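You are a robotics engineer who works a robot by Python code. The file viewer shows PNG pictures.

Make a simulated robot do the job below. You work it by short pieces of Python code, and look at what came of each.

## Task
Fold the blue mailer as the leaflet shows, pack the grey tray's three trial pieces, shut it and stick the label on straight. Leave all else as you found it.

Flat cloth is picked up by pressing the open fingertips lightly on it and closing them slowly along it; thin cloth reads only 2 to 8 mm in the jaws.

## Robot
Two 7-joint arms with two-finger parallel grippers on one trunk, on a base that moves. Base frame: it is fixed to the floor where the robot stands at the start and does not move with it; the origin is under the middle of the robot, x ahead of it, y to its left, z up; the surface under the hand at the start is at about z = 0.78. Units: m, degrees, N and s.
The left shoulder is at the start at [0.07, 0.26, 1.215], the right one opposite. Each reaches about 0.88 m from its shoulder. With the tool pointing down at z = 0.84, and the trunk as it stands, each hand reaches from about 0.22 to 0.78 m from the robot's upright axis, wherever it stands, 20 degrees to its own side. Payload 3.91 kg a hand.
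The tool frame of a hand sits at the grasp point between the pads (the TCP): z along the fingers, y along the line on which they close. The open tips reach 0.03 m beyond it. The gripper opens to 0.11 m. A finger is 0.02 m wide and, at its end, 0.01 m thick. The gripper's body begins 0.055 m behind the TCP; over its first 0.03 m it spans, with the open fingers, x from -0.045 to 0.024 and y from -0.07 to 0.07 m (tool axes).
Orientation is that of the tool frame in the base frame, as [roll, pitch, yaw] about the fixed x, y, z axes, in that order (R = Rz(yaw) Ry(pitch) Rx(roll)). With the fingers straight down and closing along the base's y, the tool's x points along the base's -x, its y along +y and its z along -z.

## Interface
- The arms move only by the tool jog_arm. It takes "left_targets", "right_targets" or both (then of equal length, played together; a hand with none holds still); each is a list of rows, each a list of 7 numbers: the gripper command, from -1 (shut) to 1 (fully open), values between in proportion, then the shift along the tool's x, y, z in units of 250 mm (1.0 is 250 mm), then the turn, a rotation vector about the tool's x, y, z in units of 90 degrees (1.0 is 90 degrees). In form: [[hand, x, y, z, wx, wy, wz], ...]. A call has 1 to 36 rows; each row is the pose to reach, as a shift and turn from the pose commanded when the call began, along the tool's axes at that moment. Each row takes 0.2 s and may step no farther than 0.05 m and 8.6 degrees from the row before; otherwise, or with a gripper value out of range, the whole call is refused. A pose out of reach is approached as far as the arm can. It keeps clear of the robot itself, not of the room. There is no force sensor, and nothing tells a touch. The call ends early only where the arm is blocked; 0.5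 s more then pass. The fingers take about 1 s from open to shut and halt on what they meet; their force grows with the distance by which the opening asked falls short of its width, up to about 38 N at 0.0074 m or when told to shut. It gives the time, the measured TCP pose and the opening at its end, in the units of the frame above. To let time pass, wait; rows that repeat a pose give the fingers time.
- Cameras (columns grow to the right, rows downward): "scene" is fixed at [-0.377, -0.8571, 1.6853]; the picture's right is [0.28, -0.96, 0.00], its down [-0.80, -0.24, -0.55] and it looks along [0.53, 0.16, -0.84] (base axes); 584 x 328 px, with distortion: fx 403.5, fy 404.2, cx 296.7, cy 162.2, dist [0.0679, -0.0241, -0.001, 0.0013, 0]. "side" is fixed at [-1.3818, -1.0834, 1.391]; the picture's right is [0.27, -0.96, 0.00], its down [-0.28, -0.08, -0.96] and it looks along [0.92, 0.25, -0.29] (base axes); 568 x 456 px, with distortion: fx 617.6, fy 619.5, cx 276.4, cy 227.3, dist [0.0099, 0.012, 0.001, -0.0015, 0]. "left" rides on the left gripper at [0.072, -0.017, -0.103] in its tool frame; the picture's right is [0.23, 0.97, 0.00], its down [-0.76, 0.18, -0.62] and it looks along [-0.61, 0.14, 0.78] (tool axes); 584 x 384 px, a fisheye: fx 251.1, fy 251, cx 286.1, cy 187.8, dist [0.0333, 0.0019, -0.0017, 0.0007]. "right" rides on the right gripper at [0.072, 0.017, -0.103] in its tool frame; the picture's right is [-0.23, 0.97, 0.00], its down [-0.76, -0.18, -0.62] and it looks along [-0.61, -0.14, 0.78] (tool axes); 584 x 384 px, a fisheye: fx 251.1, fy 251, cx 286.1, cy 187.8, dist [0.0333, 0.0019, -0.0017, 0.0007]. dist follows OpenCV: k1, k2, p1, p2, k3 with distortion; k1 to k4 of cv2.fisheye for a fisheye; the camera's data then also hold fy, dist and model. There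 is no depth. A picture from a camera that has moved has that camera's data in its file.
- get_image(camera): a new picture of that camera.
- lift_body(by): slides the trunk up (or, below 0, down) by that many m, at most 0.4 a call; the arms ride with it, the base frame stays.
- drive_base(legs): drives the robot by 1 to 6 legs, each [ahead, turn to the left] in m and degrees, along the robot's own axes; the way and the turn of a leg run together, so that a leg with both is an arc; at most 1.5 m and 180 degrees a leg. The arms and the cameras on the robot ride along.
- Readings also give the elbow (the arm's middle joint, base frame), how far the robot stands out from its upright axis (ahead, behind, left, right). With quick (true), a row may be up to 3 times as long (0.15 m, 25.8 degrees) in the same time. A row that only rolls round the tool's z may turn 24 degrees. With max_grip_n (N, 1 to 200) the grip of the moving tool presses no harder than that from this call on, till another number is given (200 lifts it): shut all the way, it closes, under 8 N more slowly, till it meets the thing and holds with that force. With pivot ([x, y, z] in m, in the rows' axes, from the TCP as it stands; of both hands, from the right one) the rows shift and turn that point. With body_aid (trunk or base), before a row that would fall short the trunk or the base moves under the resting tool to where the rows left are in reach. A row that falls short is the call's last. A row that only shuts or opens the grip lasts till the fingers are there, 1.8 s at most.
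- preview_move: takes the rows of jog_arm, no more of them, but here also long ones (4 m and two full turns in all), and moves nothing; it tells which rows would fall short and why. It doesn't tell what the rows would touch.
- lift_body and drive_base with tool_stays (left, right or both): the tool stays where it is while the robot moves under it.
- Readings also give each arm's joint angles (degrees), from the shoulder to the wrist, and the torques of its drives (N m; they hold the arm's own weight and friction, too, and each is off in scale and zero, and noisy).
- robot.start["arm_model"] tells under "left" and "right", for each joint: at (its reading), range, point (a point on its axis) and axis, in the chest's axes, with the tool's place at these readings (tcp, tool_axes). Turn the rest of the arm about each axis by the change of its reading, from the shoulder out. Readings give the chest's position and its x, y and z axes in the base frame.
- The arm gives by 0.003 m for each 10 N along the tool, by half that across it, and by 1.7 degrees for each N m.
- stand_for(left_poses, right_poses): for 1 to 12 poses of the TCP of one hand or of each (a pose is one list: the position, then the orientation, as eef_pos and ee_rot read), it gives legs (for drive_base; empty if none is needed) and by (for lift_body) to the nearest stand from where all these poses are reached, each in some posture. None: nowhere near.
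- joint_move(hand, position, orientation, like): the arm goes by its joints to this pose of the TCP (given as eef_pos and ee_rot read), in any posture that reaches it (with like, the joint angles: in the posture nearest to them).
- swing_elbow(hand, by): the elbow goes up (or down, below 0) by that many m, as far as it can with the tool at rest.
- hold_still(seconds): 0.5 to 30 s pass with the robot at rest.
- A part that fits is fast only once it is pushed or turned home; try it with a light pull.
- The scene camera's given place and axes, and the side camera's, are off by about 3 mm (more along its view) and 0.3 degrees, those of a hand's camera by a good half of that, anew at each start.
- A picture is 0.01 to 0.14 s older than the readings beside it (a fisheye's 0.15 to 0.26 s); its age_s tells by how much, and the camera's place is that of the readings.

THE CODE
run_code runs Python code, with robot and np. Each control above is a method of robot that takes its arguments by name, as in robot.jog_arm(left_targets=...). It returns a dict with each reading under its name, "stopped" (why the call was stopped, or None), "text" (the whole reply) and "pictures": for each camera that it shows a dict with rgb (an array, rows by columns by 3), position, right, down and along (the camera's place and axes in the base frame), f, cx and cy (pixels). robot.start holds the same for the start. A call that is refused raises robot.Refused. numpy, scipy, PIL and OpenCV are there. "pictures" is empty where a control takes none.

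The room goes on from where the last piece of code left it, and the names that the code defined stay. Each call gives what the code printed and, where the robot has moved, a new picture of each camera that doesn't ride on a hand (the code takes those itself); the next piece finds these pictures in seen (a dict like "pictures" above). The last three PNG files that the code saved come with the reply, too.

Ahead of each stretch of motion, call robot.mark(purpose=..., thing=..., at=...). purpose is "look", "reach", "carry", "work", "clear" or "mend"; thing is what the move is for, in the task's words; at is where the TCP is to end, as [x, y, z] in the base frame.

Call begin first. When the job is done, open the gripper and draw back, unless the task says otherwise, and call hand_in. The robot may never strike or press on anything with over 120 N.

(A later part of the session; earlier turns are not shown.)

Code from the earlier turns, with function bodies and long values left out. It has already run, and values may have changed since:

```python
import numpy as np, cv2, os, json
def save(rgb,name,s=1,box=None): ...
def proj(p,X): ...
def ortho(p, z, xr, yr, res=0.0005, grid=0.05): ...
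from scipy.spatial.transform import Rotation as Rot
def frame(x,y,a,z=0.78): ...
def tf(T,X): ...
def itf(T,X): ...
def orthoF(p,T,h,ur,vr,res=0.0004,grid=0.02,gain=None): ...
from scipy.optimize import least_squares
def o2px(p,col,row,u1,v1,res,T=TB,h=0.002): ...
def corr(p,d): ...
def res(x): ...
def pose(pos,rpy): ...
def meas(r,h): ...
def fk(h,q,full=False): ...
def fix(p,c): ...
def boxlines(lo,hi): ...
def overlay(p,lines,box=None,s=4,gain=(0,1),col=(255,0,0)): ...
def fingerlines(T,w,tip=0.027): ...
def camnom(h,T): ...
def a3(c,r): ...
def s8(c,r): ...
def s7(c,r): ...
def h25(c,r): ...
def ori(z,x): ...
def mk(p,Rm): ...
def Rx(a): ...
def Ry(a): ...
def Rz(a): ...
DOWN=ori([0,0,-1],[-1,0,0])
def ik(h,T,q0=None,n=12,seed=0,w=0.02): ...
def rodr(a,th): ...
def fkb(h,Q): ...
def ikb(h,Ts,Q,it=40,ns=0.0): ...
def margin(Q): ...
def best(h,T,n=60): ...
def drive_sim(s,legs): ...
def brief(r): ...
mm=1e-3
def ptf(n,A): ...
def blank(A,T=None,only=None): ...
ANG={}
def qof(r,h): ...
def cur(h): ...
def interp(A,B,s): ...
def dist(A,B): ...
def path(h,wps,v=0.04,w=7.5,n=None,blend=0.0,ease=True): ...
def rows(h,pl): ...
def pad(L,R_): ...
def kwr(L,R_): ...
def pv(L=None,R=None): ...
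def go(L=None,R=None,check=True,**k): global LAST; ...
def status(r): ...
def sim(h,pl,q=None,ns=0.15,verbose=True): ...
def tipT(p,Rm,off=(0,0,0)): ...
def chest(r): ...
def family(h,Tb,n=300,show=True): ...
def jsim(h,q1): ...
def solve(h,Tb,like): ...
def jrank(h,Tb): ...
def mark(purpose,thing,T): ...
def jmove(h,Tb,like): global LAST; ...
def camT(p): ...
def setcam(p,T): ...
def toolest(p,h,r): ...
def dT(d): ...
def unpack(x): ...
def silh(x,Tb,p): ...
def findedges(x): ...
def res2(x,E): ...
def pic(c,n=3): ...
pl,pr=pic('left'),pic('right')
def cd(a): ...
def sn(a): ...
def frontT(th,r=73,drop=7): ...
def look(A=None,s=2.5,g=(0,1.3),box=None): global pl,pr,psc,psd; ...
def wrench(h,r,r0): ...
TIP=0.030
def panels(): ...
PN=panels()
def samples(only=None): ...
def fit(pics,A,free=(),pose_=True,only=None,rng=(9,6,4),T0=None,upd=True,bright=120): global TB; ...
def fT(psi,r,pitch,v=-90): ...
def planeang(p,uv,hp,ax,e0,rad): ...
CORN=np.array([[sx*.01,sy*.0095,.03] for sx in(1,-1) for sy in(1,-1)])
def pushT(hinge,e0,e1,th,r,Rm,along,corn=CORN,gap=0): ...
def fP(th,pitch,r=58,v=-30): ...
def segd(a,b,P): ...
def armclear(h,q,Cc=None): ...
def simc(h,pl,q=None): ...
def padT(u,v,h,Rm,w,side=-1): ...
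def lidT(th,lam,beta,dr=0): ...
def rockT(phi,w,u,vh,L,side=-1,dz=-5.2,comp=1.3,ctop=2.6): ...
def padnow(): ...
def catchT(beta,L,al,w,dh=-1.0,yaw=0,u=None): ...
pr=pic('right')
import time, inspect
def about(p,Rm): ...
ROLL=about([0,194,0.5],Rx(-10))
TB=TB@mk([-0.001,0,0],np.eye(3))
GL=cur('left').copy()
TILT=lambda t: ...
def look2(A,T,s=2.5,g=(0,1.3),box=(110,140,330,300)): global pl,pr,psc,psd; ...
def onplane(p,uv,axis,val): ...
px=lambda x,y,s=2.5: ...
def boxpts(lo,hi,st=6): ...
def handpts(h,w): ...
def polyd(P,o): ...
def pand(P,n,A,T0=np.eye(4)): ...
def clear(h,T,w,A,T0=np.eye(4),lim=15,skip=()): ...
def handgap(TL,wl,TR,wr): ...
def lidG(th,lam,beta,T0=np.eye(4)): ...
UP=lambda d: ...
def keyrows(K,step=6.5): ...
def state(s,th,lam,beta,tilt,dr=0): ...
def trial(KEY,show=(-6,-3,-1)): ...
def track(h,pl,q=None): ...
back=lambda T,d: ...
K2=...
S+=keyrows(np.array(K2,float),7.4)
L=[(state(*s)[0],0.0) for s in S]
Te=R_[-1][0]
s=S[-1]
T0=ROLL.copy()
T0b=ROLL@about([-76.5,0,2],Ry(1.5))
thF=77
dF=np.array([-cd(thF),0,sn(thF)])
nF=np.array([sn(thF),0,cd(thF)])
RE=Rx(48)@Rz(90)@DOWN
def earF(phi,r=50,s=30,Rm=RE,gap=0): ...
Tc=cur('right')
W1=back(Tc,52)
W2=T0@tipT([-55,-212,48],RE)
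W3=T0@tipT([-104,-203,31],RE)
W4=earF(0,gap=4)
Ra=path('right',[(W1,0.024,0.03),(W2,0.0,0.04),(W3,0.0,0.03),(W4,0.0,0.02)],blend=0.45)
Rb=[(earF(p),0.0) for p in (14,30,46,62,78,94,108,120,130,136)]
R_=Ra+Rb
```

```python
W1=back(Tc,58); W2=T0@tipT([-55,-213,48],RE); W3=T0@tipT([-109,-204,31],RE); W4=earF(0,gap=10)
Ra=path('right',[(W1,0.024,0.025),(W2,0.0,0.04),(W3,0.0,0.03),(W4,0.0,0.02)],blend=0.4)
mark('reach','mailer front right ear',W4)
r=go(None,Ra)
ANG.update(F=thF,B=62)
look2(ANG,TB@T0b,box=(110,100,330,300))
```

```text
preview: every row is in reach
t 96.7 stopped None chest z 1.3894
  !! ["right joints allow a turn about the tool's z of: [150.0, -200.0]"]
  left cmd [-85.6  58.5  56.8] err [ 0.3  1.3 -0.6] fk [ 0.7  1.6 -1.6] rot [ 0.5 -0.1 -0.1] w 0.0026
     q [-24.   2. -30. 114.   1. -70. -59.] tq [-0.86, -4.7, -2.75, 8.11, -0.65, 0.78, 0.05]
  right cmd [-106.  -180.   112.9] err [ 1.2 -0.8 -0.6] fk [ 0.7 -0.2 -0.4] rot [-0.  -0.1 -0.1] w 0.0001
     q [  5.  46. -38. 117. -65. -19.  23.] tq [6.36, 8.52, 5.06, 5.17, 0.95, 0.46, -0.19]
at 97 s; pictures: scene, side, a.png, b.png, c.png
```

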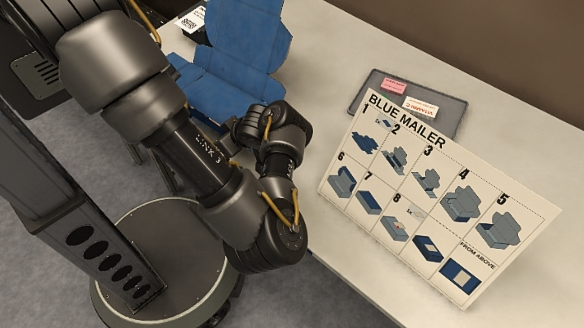

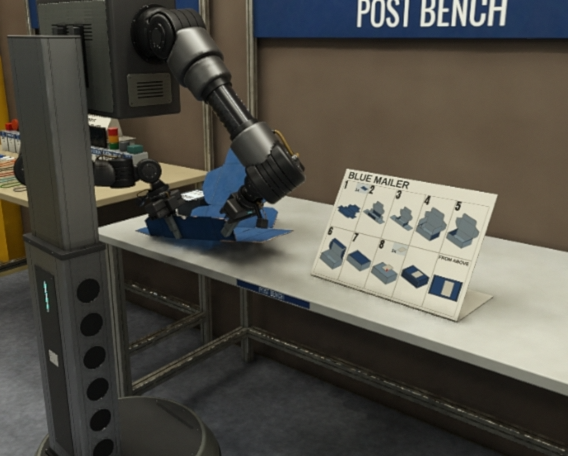

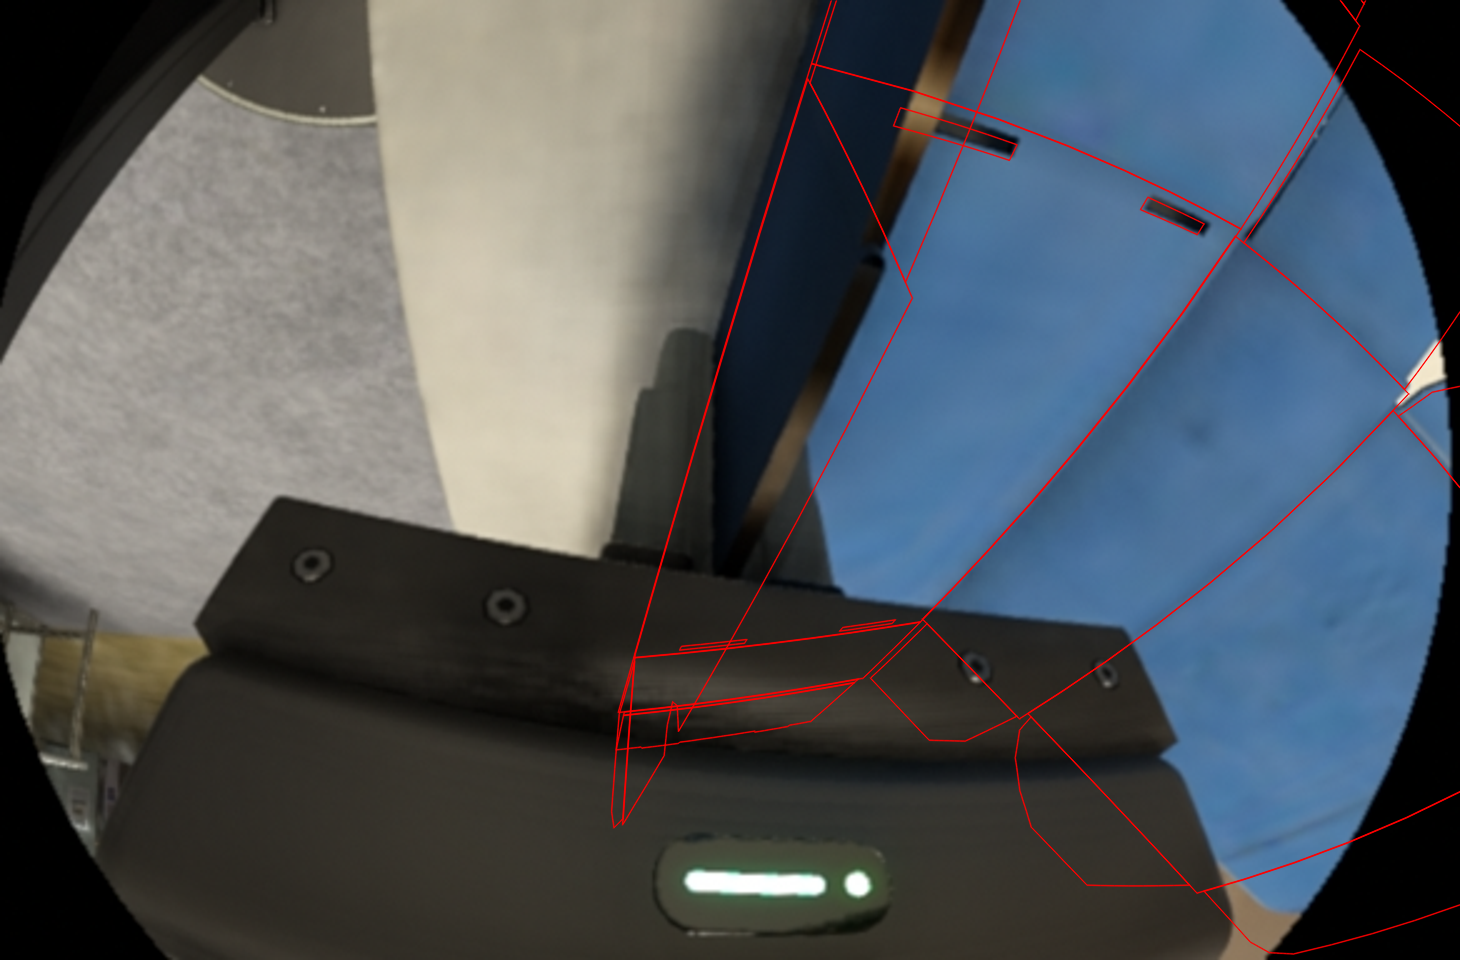

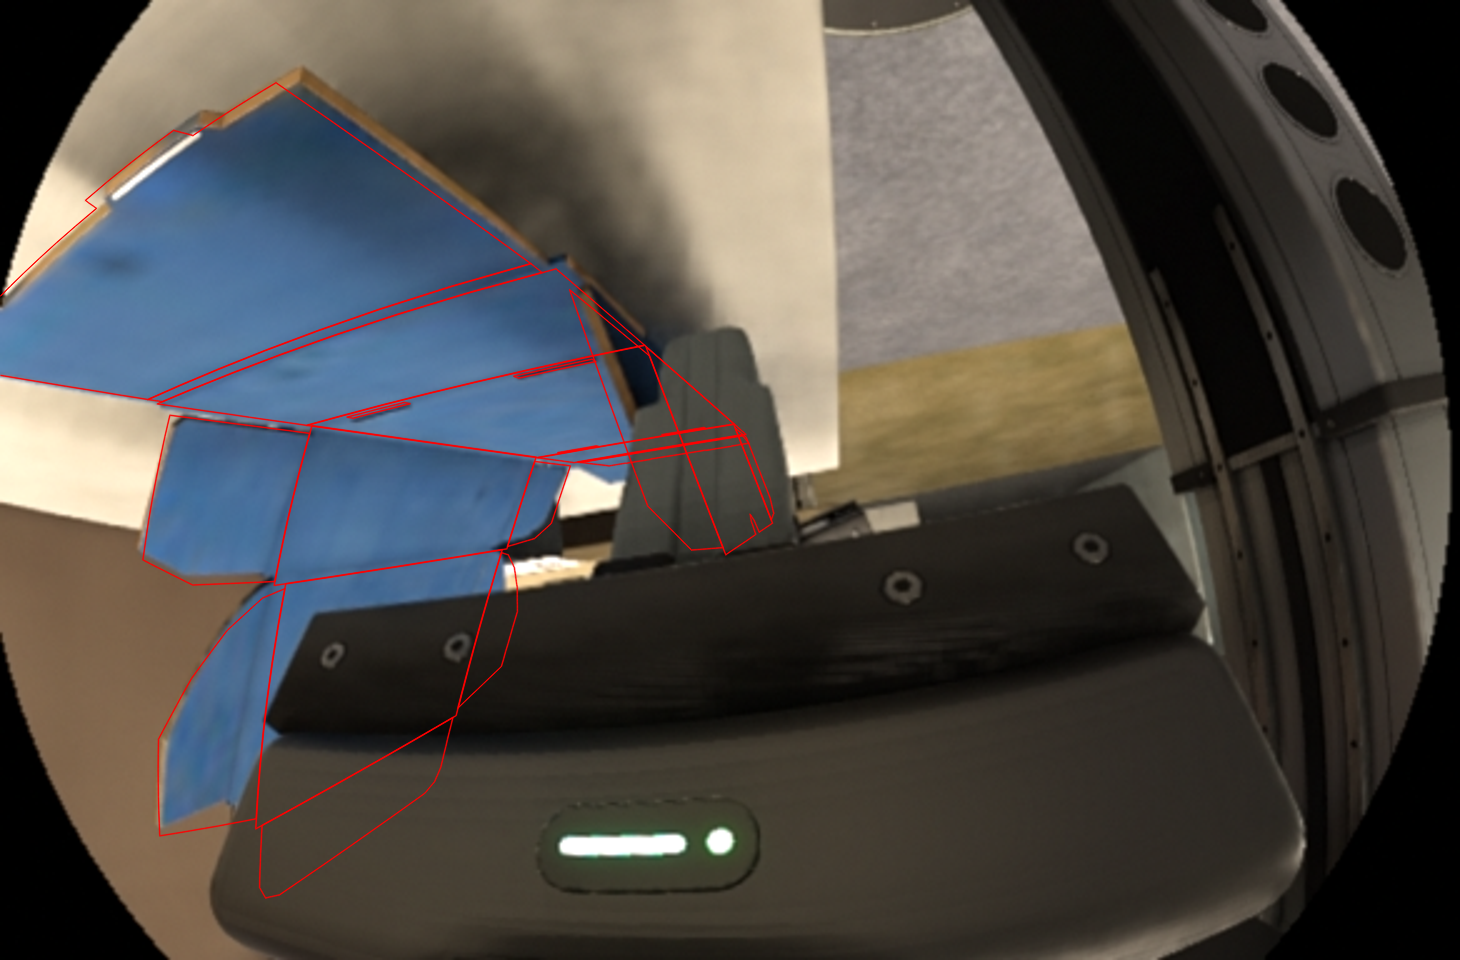

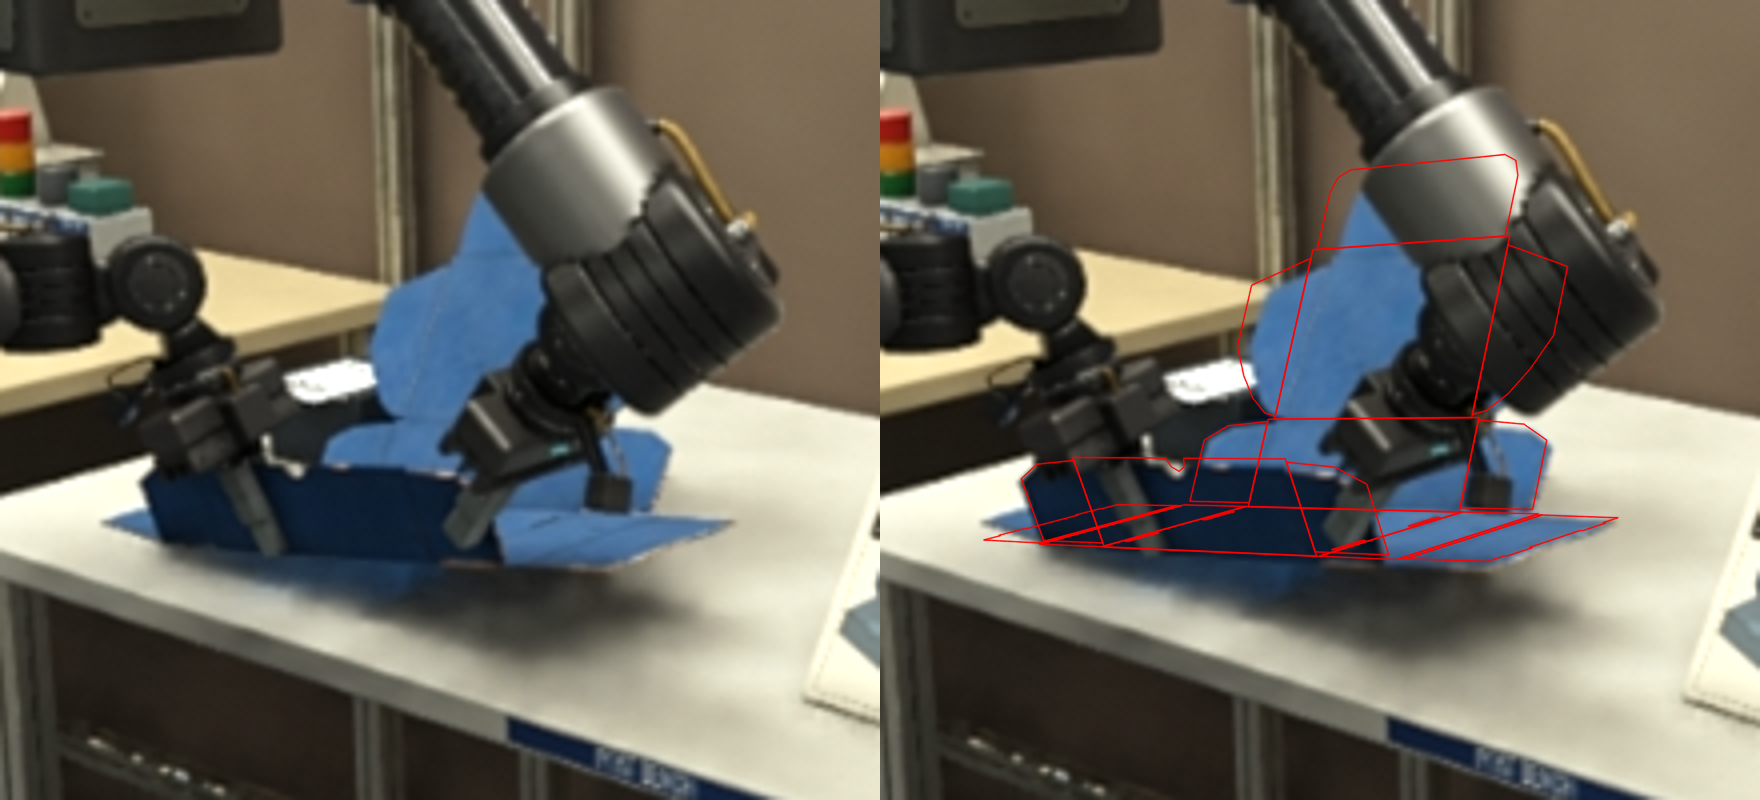

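```python
SH=mk([-0.002,0,-0.001],np.eye(3))
Rb=[(SH@earF(p),0.0) for p in (6,20,36,52,68,84,100,114,126,133,136)]
mark('work','mailer front right ear: fold in',Rb[-1][0])
r=go(None,Rb)
look2(dict(ANG,eFR=135),TB@SH@T0,box=(110,100,330,300))
```

```text
preview: every row is in reach
t 99.2 stopped None chest z 1.3894
  !! ["right joints allow a turn about the tool's z of: [140.0, -210.0]"]
  left cmd [-85.6  58.5  56.8] err [-1.   1.2 -0.5] fk [ 0.3  1.1 -1.1] rot [ 0.4 -0.2 -0.1] w 0.0026
     q [-24.   2. -29. 114.   0. -70. -59.] tq [-0.41, -3.7, -2.2, 7.94, -0.3, 0.49, 0.02]
  right cmd [-42.1 -96.2 112.6] err [-0.3 -1.   0.9] fk [ 0.2 -0.3  0.3] rot [ 0.  -0.2 -0. ] w 0.0001
     q [ 16.  31. -44. 109. -70. -26.  30.] tq [10.31, 4.02, 5.69, 5.54, 1.13, 0.35, -0.14]
at 99 s; pictures: scene, side, a.png, b.png, c.png
```

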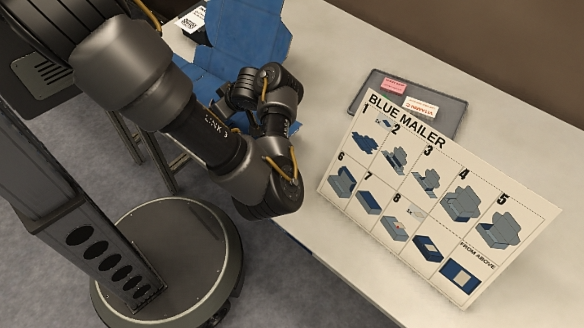

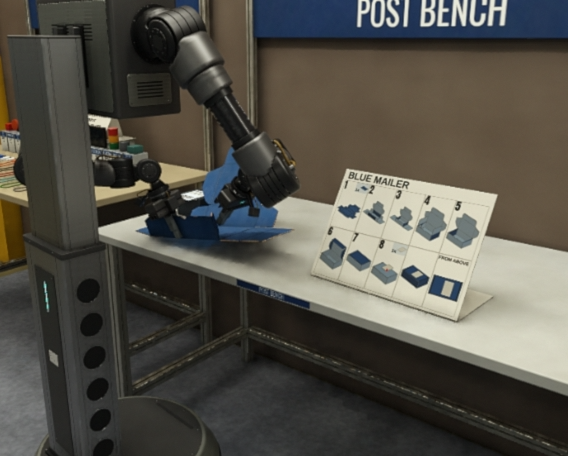

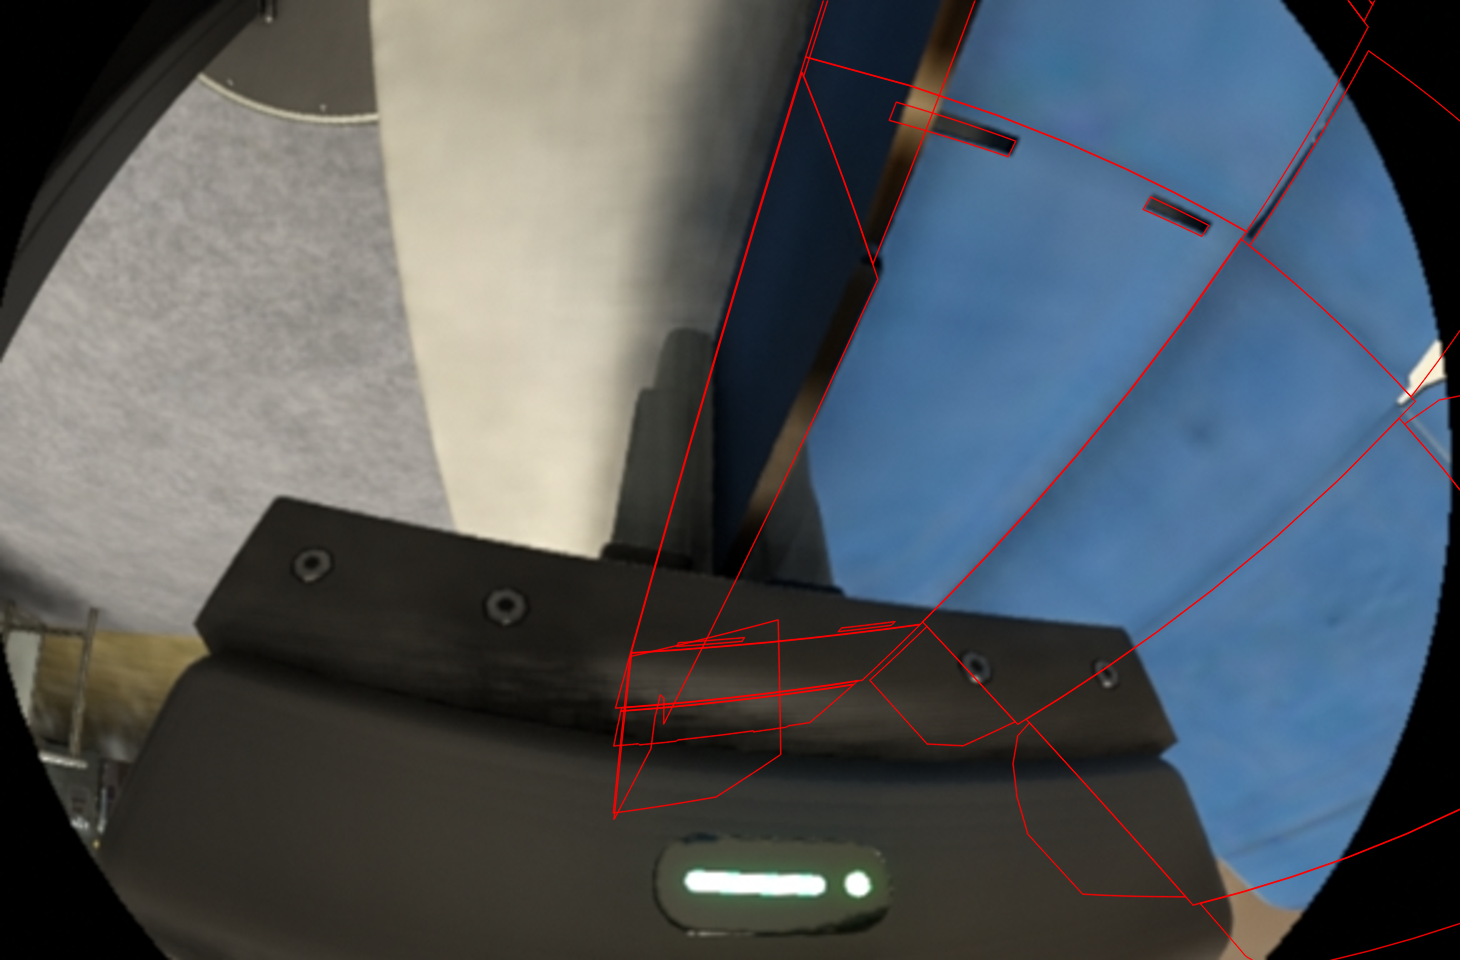

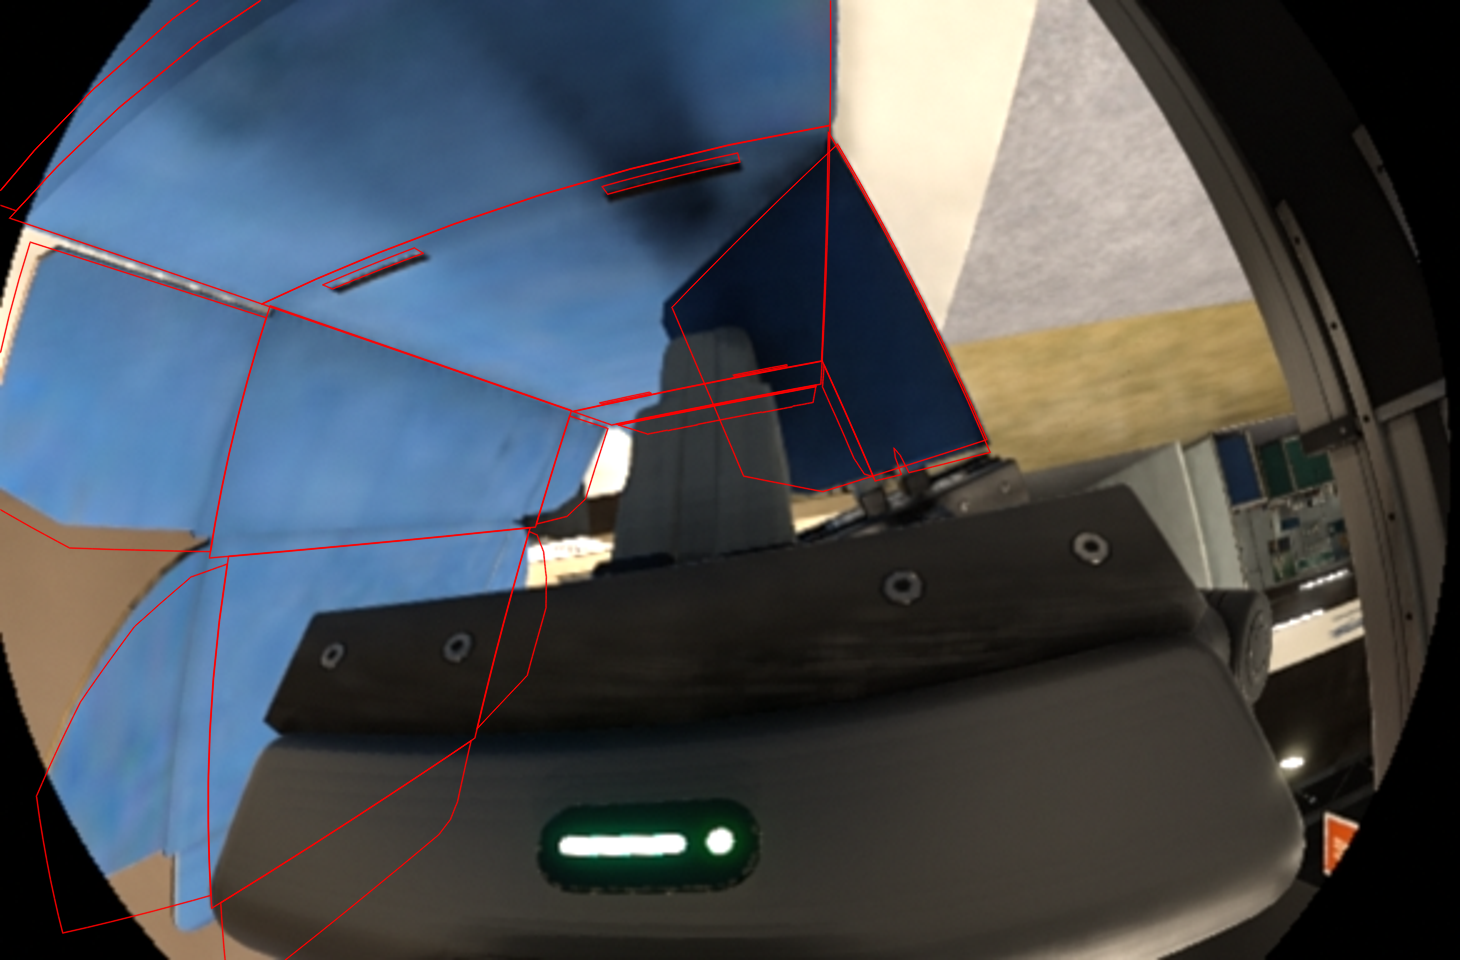

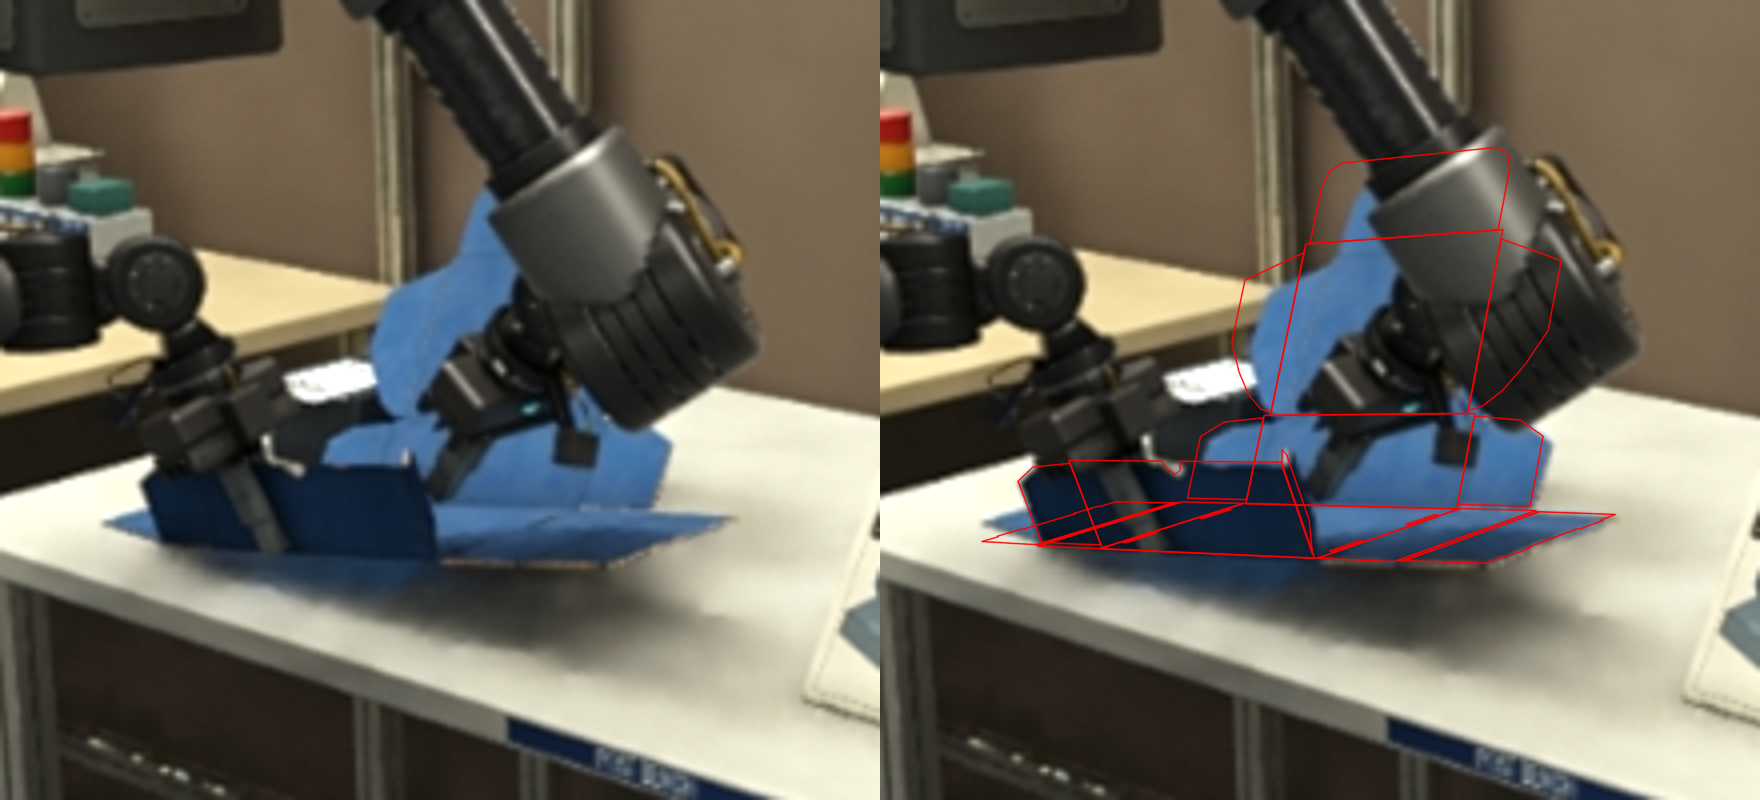

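```python
def pfit(obs,T0,A,free=(),pose=(1,1,1,1,1,1),s=2.5,sig=(6,6,6,3,3,3),quiet=False):
    """obs: (pic,panel,(u,v[,z]) mm,(x,y) in the enlarged picture[,scale,origin])"""
    def geo(x):
        T=T0@mk(x[:3]*mm,Rot.from_rotvec(np.radians(x[3:6])).as_matrix()); B=dict(A); B.update(zip(free,x[6:])); return T,B
    def res(x):
        T,B=geo(x); out=[]
        for o in obs:
            p,n,P,q=o[:4]; sc=o[4] if len(o)>4 else s; org=np.array(o[5] if len(o)>5 else (0,0))
            X=tf(TB@T@ptf(n,B),np.array([[P[0],P[1],P[2] if len(P)>2 else 2.6]])*mm); out.append(proj(p,X)[0]-((np.array(q)+.5)/sc-.5+org))
        return np.array(out)
    x0=np.r_[np.zeros(6),[A.get(k,0) for k in free]].astype(float); w=np.where(np.array(pose)>0,1/np.array(sig,float),1e3)
    sol=least_squares(lambda x:np.r_[res(x).ravel()/1.2,x[:6]*w,(x[6:]-x0[6:])/30],x0,loss='soft_l1'); x=sol.x
    sd=np.sqrt(np.diag(np.linalg.inv(sol.jac.T@sol.jac))); T,B=geo(x)
    if not quiet:
        print('shift',x[:3].round(1),'rot',x[3:6].round(1),'sd',sd[:6].round(1),{k:(round(float(x[6+i]),1),round(float(sd[6+i]),1)) for i,k in enumerate(free)})
        print('res px',np.linalg.norm(res(x),axis=1).round(1))
    return T,B
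r=robot.hold_still(seconds=15); LAST=r
obs=[(pr,'base',(-40.5,-114),(674,181)),(pr,'base',(40.5,-114),(380,273)),(pr,'F',(-76.5,-118,0.3),(833,135)),(pr,'F',(-152,-118,0.3),(989,445)),
(pr,'base',(76.5,-117),(270,310)),(pr,'B',(151.5,-117),(208,538)),(pr,'lid',(292,-109.5),(163,853)),(pr,'eFR',(-80,-189.7,0.3),(665,302)),(pr,'B',(151.5,117),(517,521)),
(pl,'base',(40.5,114),(1178,216)),(pl,'base',(-25,114),(1017,147)),(pl,'base',(76.5,117),(1250,238)),(pl,'B',(151.5,117),(1400,402)),(pl,'F',(-152,117),(882,263))]
T1,A1=pfit(obs,T0,dict(ANG,eFR=133,lid=-3),('F','B','lid','eFR'))
save(overlay(pr,blank(A1,TB@T1),None,2.5,(0,1.3)),'b.png')
```

```text
shift [-1.8  1.4 -0.6] rot [ 0.  -0.6 -0.1] sd [0.6 0.6 0.4 0.2 0.4 0.2] {'F': (77.3, 0.9), 'B': (52.1, 2.0), 'lid': (2.3, 3.0), 'eFR': (134.7, 1.1)}
res px [2.5 2.7 3.4 4.2 0.7 7.  1.8 2.4 1.  1.7 1.1 1.6 7.2 0.7]
at 114 s; pictures: scene, side, b.png
```

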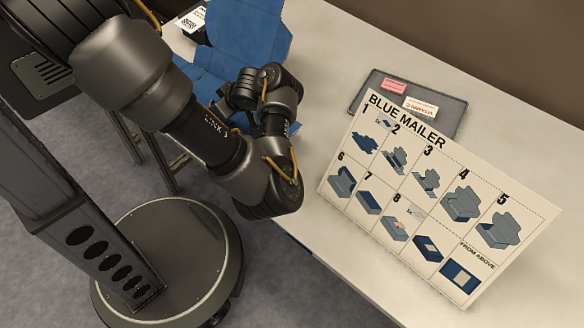

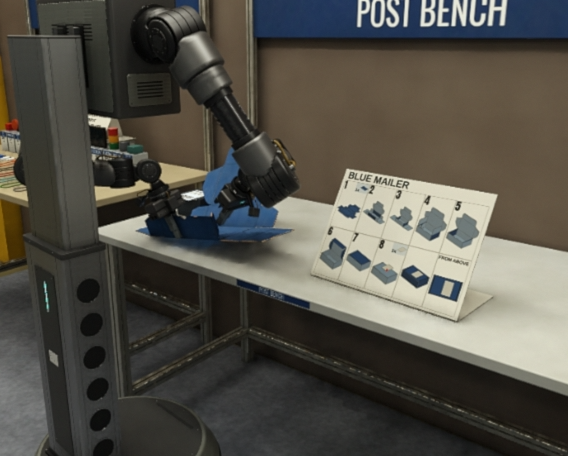

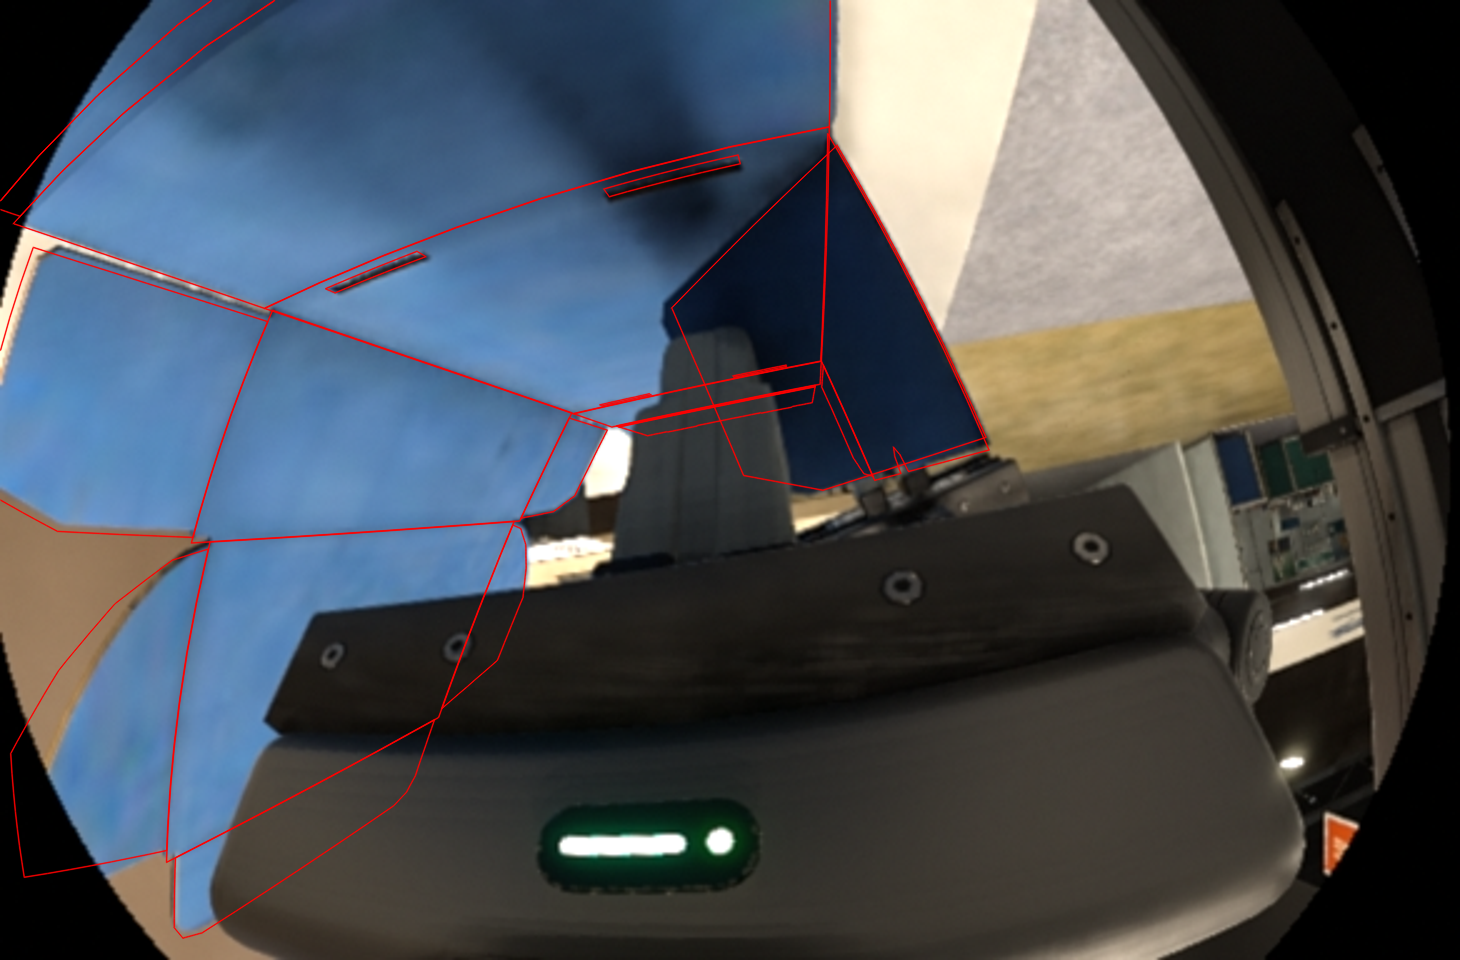

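```python
T0=T1.copy(); ANG.update(F=77.3,B=55,lid=-1,eFR=69,dR=12)
def Ge(lam,r,s,w,gap=0,delta=0,side='R'):
    """hand astride an ear (panel frame of the back right ear), outer pad gap mm from its outer face"""
    z=np.array([-cd(lam),sn(lam),0]); y=np.array([0,0,1.]); Rm=np.c_[np.cross(y,z),y,z]
    G=tipT([76.5+s,-117-r,0.3-gap+w*500],Rm)
    return about([0,-117-r+10*cd(lam),0.3],Rx(delta))@G
def earB(th,phi,lam,r,s,w,gap=0,ph=None,Tf=None):
    ph=phi if ph is None else ph; Tf=T0 if Tf is None else Tf
    return Tf@ptf('eBR',{'B':th,'eBR':phi})@Ge(lam,r,s,w,gap,phi-ph)
for a in [(55,0,55,88,46,.04,16),(55,0,55,52,24,.04,12),(55,0,55,52,24,.04,0),(55,30,47,54,19,.04,0),(56,60,35,57,12,.04,0),(55,90,25,60,7,.04,0),(54,135,25,60,7,.04,0,105),(55,90,25,60,5,.0024,0)]:
    T=earB(*a); A=dict(ANG,B=a[0],eBR=a[1]); Q=family('right',T,n=120,show=False); cl=[round(armclear('right',q)*1e3) for q in Q if -70<q[2]<60]
    print(a,clear('right',T,a[5],A,T0,lim=14),'| gap',handgap(cur('left'),0,T,a[5]),'leaf',(min(cl),max(cl)) if cl else None)
T=earB(90,90,25,60,5,.0024,Tf=np.eye(4)); print('final',clear('right',T,.0024,dict(ANG,F=90,B=90,eBR=90),lim=14),handgap(GL,0,T,0)); family('right',T,n=120);
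```

```text
(55, 0, 55, 88, 46, 0.04, 16)  | gap 252 leaf None
(55, 0, 55, 52, 24, 0.04, 12) f-/eBR:12 | gap 217 leaf (14, 14)
(55, 0, 55, 52, 24, 0.04, 0) f-/eBR:-0 | gap 211 leaf None
(55, 30, 47, 54, 19, 0.04, 0) f-/eBR:-0 | gap 176 leaf (58, 66)
(56, 60, 35, 57, 12, 0.04, 0) f-/eBR:-0 | gap 142 leaf (210, 213)
(55, 90, 25, 60, 7, 0.04, 0) f-/eBR:-0 | gap 85 leaf None
(54, 135, 25, 60, 7, 0.04, 0, 105) f-/eBR:-0 | gap 45 leaf None
(55, 90, 25, 60, 5, 0.0024, 0) f+/eBR:-0 f-/eBR:-0 | gap 103 leaf None
final f+/table:3 f+/base:0.3 f+/eBR:0 f+/oR:3.5 f-/table:3 f-/base:0.3 f-/eFR:4 f-/eBR:-0 f-/oR:0.3 body/eFR:0.9 cam/F:12 82
    [  52.   19. -116.  102.  -40.  -65.  148.] m 24 elbow [-0.04 -0.36  0.37]
    [  45.   24. -105.  102.  -36.  -68.  133.] m 39 elbow [-0.08 -0.38  0.35]
    [ 35.  27. -93. 102. -28. -71. 115.] m 42 elbow [-0.12 -0.4   0.32]
    [ 29.  28. -86. 103. -19. -72. 100.] m 41 elbow [-0.15 -0.4   0.3 ]
    [ 21.  28. -79. 103.  -7. -73.  82.] m 41 elbow [-0.19 -0.4   0.29]
    [ 12.  25. -70. 103.   9. -73.  58.] m 41 elbow [-0.24 -0.38  0.27]
    [  7.  23. -65. 103.  19. -72.  43.] m 41 elbow [-0.26 -0.36  0.25]
    [  2.  19. -58. 102.  28. -70.  27.] m 42 elbow [-0.29 -0.33  0.24]
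    [ -3.  13. -51. 102.  35. -68.  12.] m 36 elbow [-0.32 -0.3   0.24]
    [-11.   1. -35. 102.  41. -63. -13.] m 24 elbow [-0.36 -0.22  0.23]
    [-15.  -8. -25. 102.  40. -59. -27.] m 15 elbow [-0.37 -0.16  0.24]
    [-17. -22. -10. 102.  37. -55. -44.] m 1 elbow [-0.37 -0.08  0.27]
at 114 s; pictures: none, as the robot has not moved
```

```python
def fing(w,side):
    P=np.vstack([boxpts((-10,w*500,2),(10,w*500+9.5,30),3.2),boxpts((-10,w*500,-55),(10,w*500+14,2),4)]); P[:,1]*=side; return P*mm
def touch(panel,A,Tf,Rm,w,side,uv,gap=0,shut=False):
    """pose (Rm in the floor frame) with finger `side`'s pad tip over panel point uv, slid along the normal till it touches the outer face"""
    Tp=ptf(panel,A); Rl=Tp[:3,:3].T@Rm; G=tipT([uv[0],uv[1],0],Rl,(0,side*w*500,0))
    P=fing(w,side) if not shut else np.vstack([fing(w,1),fing(w,-1)]); X=tf(G,P); ins=polyd(X,PN[panel][1])<0.001
    zmax=X[ins,2].max() if ins.any() else 0.
    G[2,3]+=0.0003-gap*mm-zmax; return Tf@Tp@G
RB=lambda lean,al,ps:Ry(lean)@Rx(al)@Rz(ps)@DOWN
qn=qof(LAST,'right')
for o in [(0,50,90),(10,50,90),(0,50,60),(10,50,60),(10,42,60),(0,42,45),(15,42,45),(15,50,45)]:
    A=dict(ANG,eBR=0); T=touch('eBR',A,T0,RB(*o),.045,-1,(76.5+24,-117-52),gap=6)
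    Q=family('right',T,n=150,show=False); Q=[q for q in Q if -85<q[2]<30]
    print(o,clear('right',T,.045,A,T0,lim=16),[(int(q[2]),int(q[4]),round(armclear('right',q)*1e3)) for q in Q])
```

```text
(0, 50, 90) f+/eBR:12 f+/oR:-1.1 f+/sR:10.9 f+/iR:14.7 f-/eBR:5.5 [(-79, -47, 4), (-64, -57, -2), (-49, -67, -8), (-34, -77, -14), (27, 28, 53)]
(10, 50, 90) f+/oR:7.5 f-/eBR:5.8 [(-78, -55, 1), (-63, -66, -8), (-49, -75, -17)]
(0, 50, 60) f-/eBR:4.8 [(-76, -50, 12), (-60, -60, 6), (-46, -70, 1), (-28, -82, -7), (23, 32, 65)]
(10, 50, 60) f-/eBR:5.7 [(-80, -54, 14), (-65, -65, 5), (-50, -75, -5)]
(10, 42, 60) f-/eBR:5.5 [(-75, -63, 42), (-57, -75, 31), (24, 4, 74)]
(0, 42, 45) f+/eBR:13.1 f-/eBR:5.4 [(-75, -55, 40), (-55, -68, 30), (-40, -78, 22), (16, 27, 88)]
(15, 42, 45) f+/eBR:13.2 f-/eBR:5.3 body/dR:13.8 [(-79, -64, 55), (-61, -76, 43)]
(15, 50, 45) f+/eBR:15.5 f-/eBR:6 [(-82, -57, 23), (-64, -70, 12), (-50, -79, 2)]
at 114 s; pictures: none, as the robot has not moved
```

```python
for o in [(0,35,60),(0,35,45),(8,35,45),(0,30,45),(8,30,45),(0,25,45),(0,35,30),(0,28,30),(-8,35,45),(0,30,70)]:
    A=dict(ANG,eBR=0); T=touch('eBR',A,T0,RB(*o),.045,-1,(76.5+26,-117-56),gap=7)
    Q=family('right',T,n=150,show=False); Q=[q for q in Q if -85<q[2]<10]
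    print(o,(itf(T0,tf(T,np.array([0,-.0225,TIP])))*1e3).round(),clear('right',T,.045,A,T0,lim=20),[(int(q[2]),int(q[4]),round(armclear('right',q)*1e3)) for q in Q])
```

```text
(0, 35, 60) [ 112. -173.    9.] f+/eBR:12.7 f+/oR:14.5 f-/eBR:5.5 [(-74, -61, 59), (-59, -70, 51), (-44, -79, 42), (-12, 72, 114)]
(0, 35, 45) [ 111. -173.   10.] f+/eBR:9 f-/eBR:5.8 [(-77, -60, 66), (-61, -69, 57), (-46, -79, 48), (-10, 66, 115), (-3, 50, 111)]
(8, 35, 45) [ 108. -173.   12.] f+/eBR:11.4 f-/eBR:5.8 body/dR:14 [(-79, -65, 76), (-57, -78, 61), (0, 36, 101), (7, 20, 98)]
(0, 30, 45) [ 113. -173.    8.] f+/eBR:4.7 f+/oR:18.1 f-/eBR:5.3 body/dR:14.2 [(-78, -63, 87), (-61, -73, 76), (-46, -82, 67), (-23, 80, 133), (-12, 57, 127), (-6, 42, 124), (4, 17, 118)]
(8, 30, 45) [ 110. -173.   10.] f+/eBR:7.7 f-/eBR:6.1 body/dR:7 [(-80, -68, 98), (-61, -79, 85), (-11, 48, 119), (-2, 28, 115), (7, 7, 113)]
(0, 25, 45) [ 115. -173.    7.] f+/B:16.6 f+/eBR:0.6 f+/oR:14.9 f-/eBR:4.4 body/dR:7.6 [(-80, -66, 109), (-65, -75, 100), (-51, -84, 90), (-31, 84, 149), (-17, 54, 142), (-5, 24, 135), (1, 7, 133), (9, -11, 131)]
(0, 35, 30) [ 112. -173.    9.] f+/B:15.1 f+/eBR:0.7 f-/eBR:5.3 body/dR:12.4 [(-78, -59, 70), (-58, -72, 58), (-43, -81, 49), (-6, 58, 115), (6, 28, 107)]
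(0, 28, 30) [ 115. -173.    7.] f+/B:9.9 f+/eBR:-1.2 f-/eBR:5.4 body/dR:3.9 [(-78, -65, 98), (-63, -74, 89), (-47, -83, 79), (-27, 83, 142), (-13, 53, 134), (-4, 33, 129), (1, 18, 127), (7, 4, 124)]
(-8, 35, 45) [ 115. -173.    7.] f+/eBR:4.3 f+/oR:13.1 f-/eBR:6 [(-75, -53, 59), (-56, -64, 52), (-40, -74, 45), (-26, -83, 41), (-11, 84, 122), (0, 60, 122), (9, 35, 115)]
(0, 30, 70) [ 115. -173.    7.] f+/eBR:10 f+/oR:7.5 f-/eBR:5.8 body/dR:18.4 [(-79, -62, 78), (-64, -71, 69), (-50, -79, 61), (-22, 80, 127), (-15, 66, 123), (-7, 50, 119)]
at 114 s; pictures: none, as the robot has not moved
```

```python
WB=0.045
def eb(phi,o,s,r,gap=0,th=55,Tf=None,w=WB): return touch('eBR',dict(ANG,B=th,eBR=phi),T0 if Tf is None else Tf,RB(*o),w,-1,(76.5+s,-117-r),gap=gap)
E0=eb(0,(0,35,60),26,56,gap=9)
Wa=T0@tipT([-4,-160,50],RB(0,44,80)); Wb=T0@tipT([72,-212,32],RB(0,37,65),(0,-18,0)); Wc=T0@tipT([113,-203,13],RB(0,35,60),(0,-22.5,0))
Ra=path('right',[(Wa,0.004,0.03),(Wb,0.036,0.035),(Wc,WB,0.03),(E0,WB,0.02)],blend=0.4)
KB=np.array([[0,0,35,60,26,56,55],[25,2,27,43,22,56,58],[50,5,17,26,17,57,60],[72,8,8,11,13,58,58],[92,10,2,0,11,58,55],[115,10,0,-6,11,56,53],[137,10,0,-10,11,54,52]],float)
def ebk(phi,Tf=None,w=WB):
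    k=[np.interp(phi,KB[:,0],KB[:,j]) for j in range(1,7)]; return eb(phi,k[:3],k[3],k[4],th=k[5],Tf=Tf,w=w),k[5]
PH=(4,14,24,34,44,54,64,75,86,98,110,121,130,136)
Rb=[(ebk(p)[0],WB) for p in PH]
pv(None,Ra+Rb); track('right',Ra+Rb)
for i,(T,w) in enumerate(Ra): print(i,round(w*1e3),clear('right',T,w,ANG,T0,lim=12))
for p,(T,w) in zip(PH,Rb): print(p,clear('right',T,w,dict(ANG,eBR=p,B=ebk(p)[1]),T0,lim=12),handgap(cur('left'),0,T,w))
```

```text
preview: right hand would fall short: row 21, 22 (row 21: joint 5, 7 at its end (1 is at the shoulder); short by 0.007 m and 2.0 degrees; another posture of the arm reaches the last pose; with body_aid the robot looks for a place from which the rows are in reach)
right end q [  65.   -4. -103.   70.  -84.  -14.  172.] min margin 0 max err 7.3 leaflet min 32 at 6
0 1 f+/eFR:-1.2 f-/eFR:-1.2
1 2 f+/eFR:-1.2 f-/eFR:-1
2 4 f+/eFR:5.3
3 16 
4 30 
5 39 
6 45 
7 45 f+/eBR:11.7 f-/eBR:10.6
8 45 f+/eBR:10.7 f-/eBR:7
4 f-/eBR:0 201
14 f-/eBR:0.4 191
24 f-/eBR:0.2 180
34 f-/eBR:0.2 169
44 f-/eBR:0.2 157
54 f-/eBR:0.1 144
64 f-/eBR:0 130
75 f-/eBR:-0 114
86 f-/eBR:0 101
98 f-/eBR:-0 79
110 f-/eBR:-0 65
121 f-/eBR:-0 57
130 f-/eBR:-0 54
136 f-/eBR:-0 54
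at 114 s; pictures: scene, side
```

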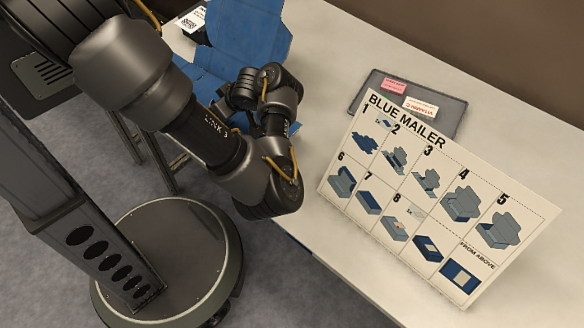

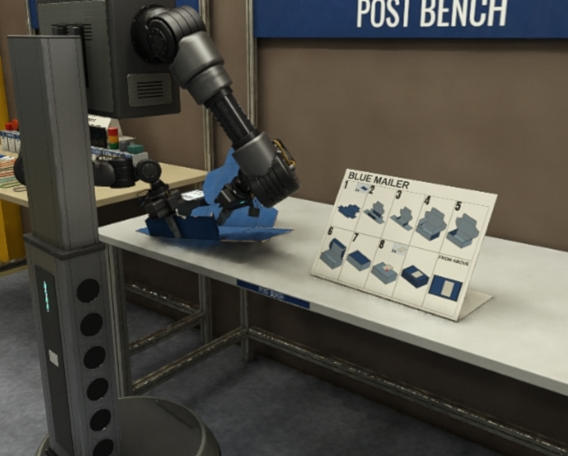

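```python
TE=mk([-0.0012,0.001,0],np.eye(3))
for nm,T in [('pinch',earB(55,90,25,60,5,.0024,Tf=TE)),('over',eb(136,(6,6,0),11,54,th=52,Tf=TE)),('over0',eb(136,(0,8,0),11,54,th=52,Tf=TE)),('mid',eb(50,(5,17,26),17,57,th=60,Tf=interp(T0,TE,.5)))]:
    print(nm); Q=family('right',T,n=200,show=False)
    for q in Q:
        if q[2]<30: print('    ',q.round(0),round(armclear('right',q)*1e3))
```

```text
pinch
     [  79.    1. -141.   89.  -40.    0.  172.] 208
     [  62.   13. -105.   84.  -70.  -15.  155.] 145
     [ 55.  14. -91.  81. -80. -23. 150.] 146
     [  18.    4.  -51.   85.   66. -115.  -23.] 213
     [  14.    2.  -43.   87.   50. -112.  -14.] 222
     [  10.    0.  -35.   90.   33. -110.   -4.] 220
     [   8.   -2.  -28.   91.   18. -109.    5.] 220
     [   6.   -6.  -19.   91.   -2. -109.   16.] 220
     [   6.   -9.  -12.   91.  -19. -109.   26.] 221
     [   6.  -13.   -2.   89.  -39. -111.   38.] 209
     [   8.  -17.    7.   86.  -58. -113.   49.] 195
over
     [  78.   -1. -138.   86.  -37.   -2.  172.] 208
     [  63.    9. -106.   82.  -62.  -16.  155.] 150
     [ 54.  10. -90.  79. -73. -25. 148.] 151
     [ 45.   9. -73.  76. -83. -36. 141.] 147
     [  20.   -5.  -51.   76.   84. -111.  -39.] 233
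     [  16.   -5.  -44.   80.   68. -107.  -29.] 245
     [  12.   -6.  -37.   84.   49. -104.  -16.] 255
     [   9.   -7.  -32.   87.   33. -103.   -5.] 253
     [   7.   -9.  -25.   88.   15. -102.    6.] 252
     [   6.  -11.  -19.   88.   -3. -102.   18.] 253
     [   6.  -13.  -13.   88.  -18. -103.   27.] 253
     [   8.  -16.   -3.   85.  -44. -104.   44.] 231
     [  11.  -20.    7.   80.  -69. -107.   61.] 211
     [  14.  -22.   14.   76.  -83. -110.   70.] 202
over0
     [  78.    1. -138.   92.  -34.  -12.  172.] 202
     [  60.   13. -103.   88.  -60.  -25.  154.] 144
     [ 51.  14. -87.  86. -71. -33. 146.] 145
     [ 42.  13. -70.  84. -80. -42. 140.] 145
     [  15.   -6.  -46.   82.   84. -103.  -43.] 251
     [  11.   -6.  -40.   87.   65. -100.  -30.] 255
     [  7.  -6. -34.  90.  45. -98. -16.] 251
     [  5.  -7. -29.  92.  29. -98.  -5.] 249
     [  3.  -8. -24.  93.  11. -97.   7.] 248
     [  3. -10. -19.  93.  -3. -97.  17.] 248
     [  3. -12. -12.  93. -23. -97.  30.] 248
     [  4. -14.  -5.  91. -43. -98.  43.] 232
     [  6. -16.  -0.  88. -58. -99.  53.] 219
     [   9.  -18.    7.   84.  -77. -101.   67.] 204
mid
     [  86.   10. -147.  100.  -22.   -6.  143.] 171
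     [  80.   18. -132.   99.  -36.   -8.  136.] 170
     [  72.   23. -117.   98.  -48.  -12.  130.] 161
     [ 62.  26. -99.  96. -62. -18. 124.] 144
     [ 52.  26. -82.  94. -74. -24. 118.] 133
     [ 44.  24. -68.  93. -83. -30. 115.] 131
     [  12.    4.  -36.   96.   64. -115.  -57.] 178
     [   8.   -0.  -27.   98.   48. -112.  -50.] 175
     [   5.   -4.  -19.  100.   32. -110.  -42.] 172
     [   3.   -9.   -9.  101.   11. -109.  -32.] 170
     [   3.  -13.   -1.  101.   -4. -109.  -24.] 168
     [   4.  -20.   12.  100.  -31. -110.  -11.] 167
at 114 s; pictures: none, as the robot has not moved
```

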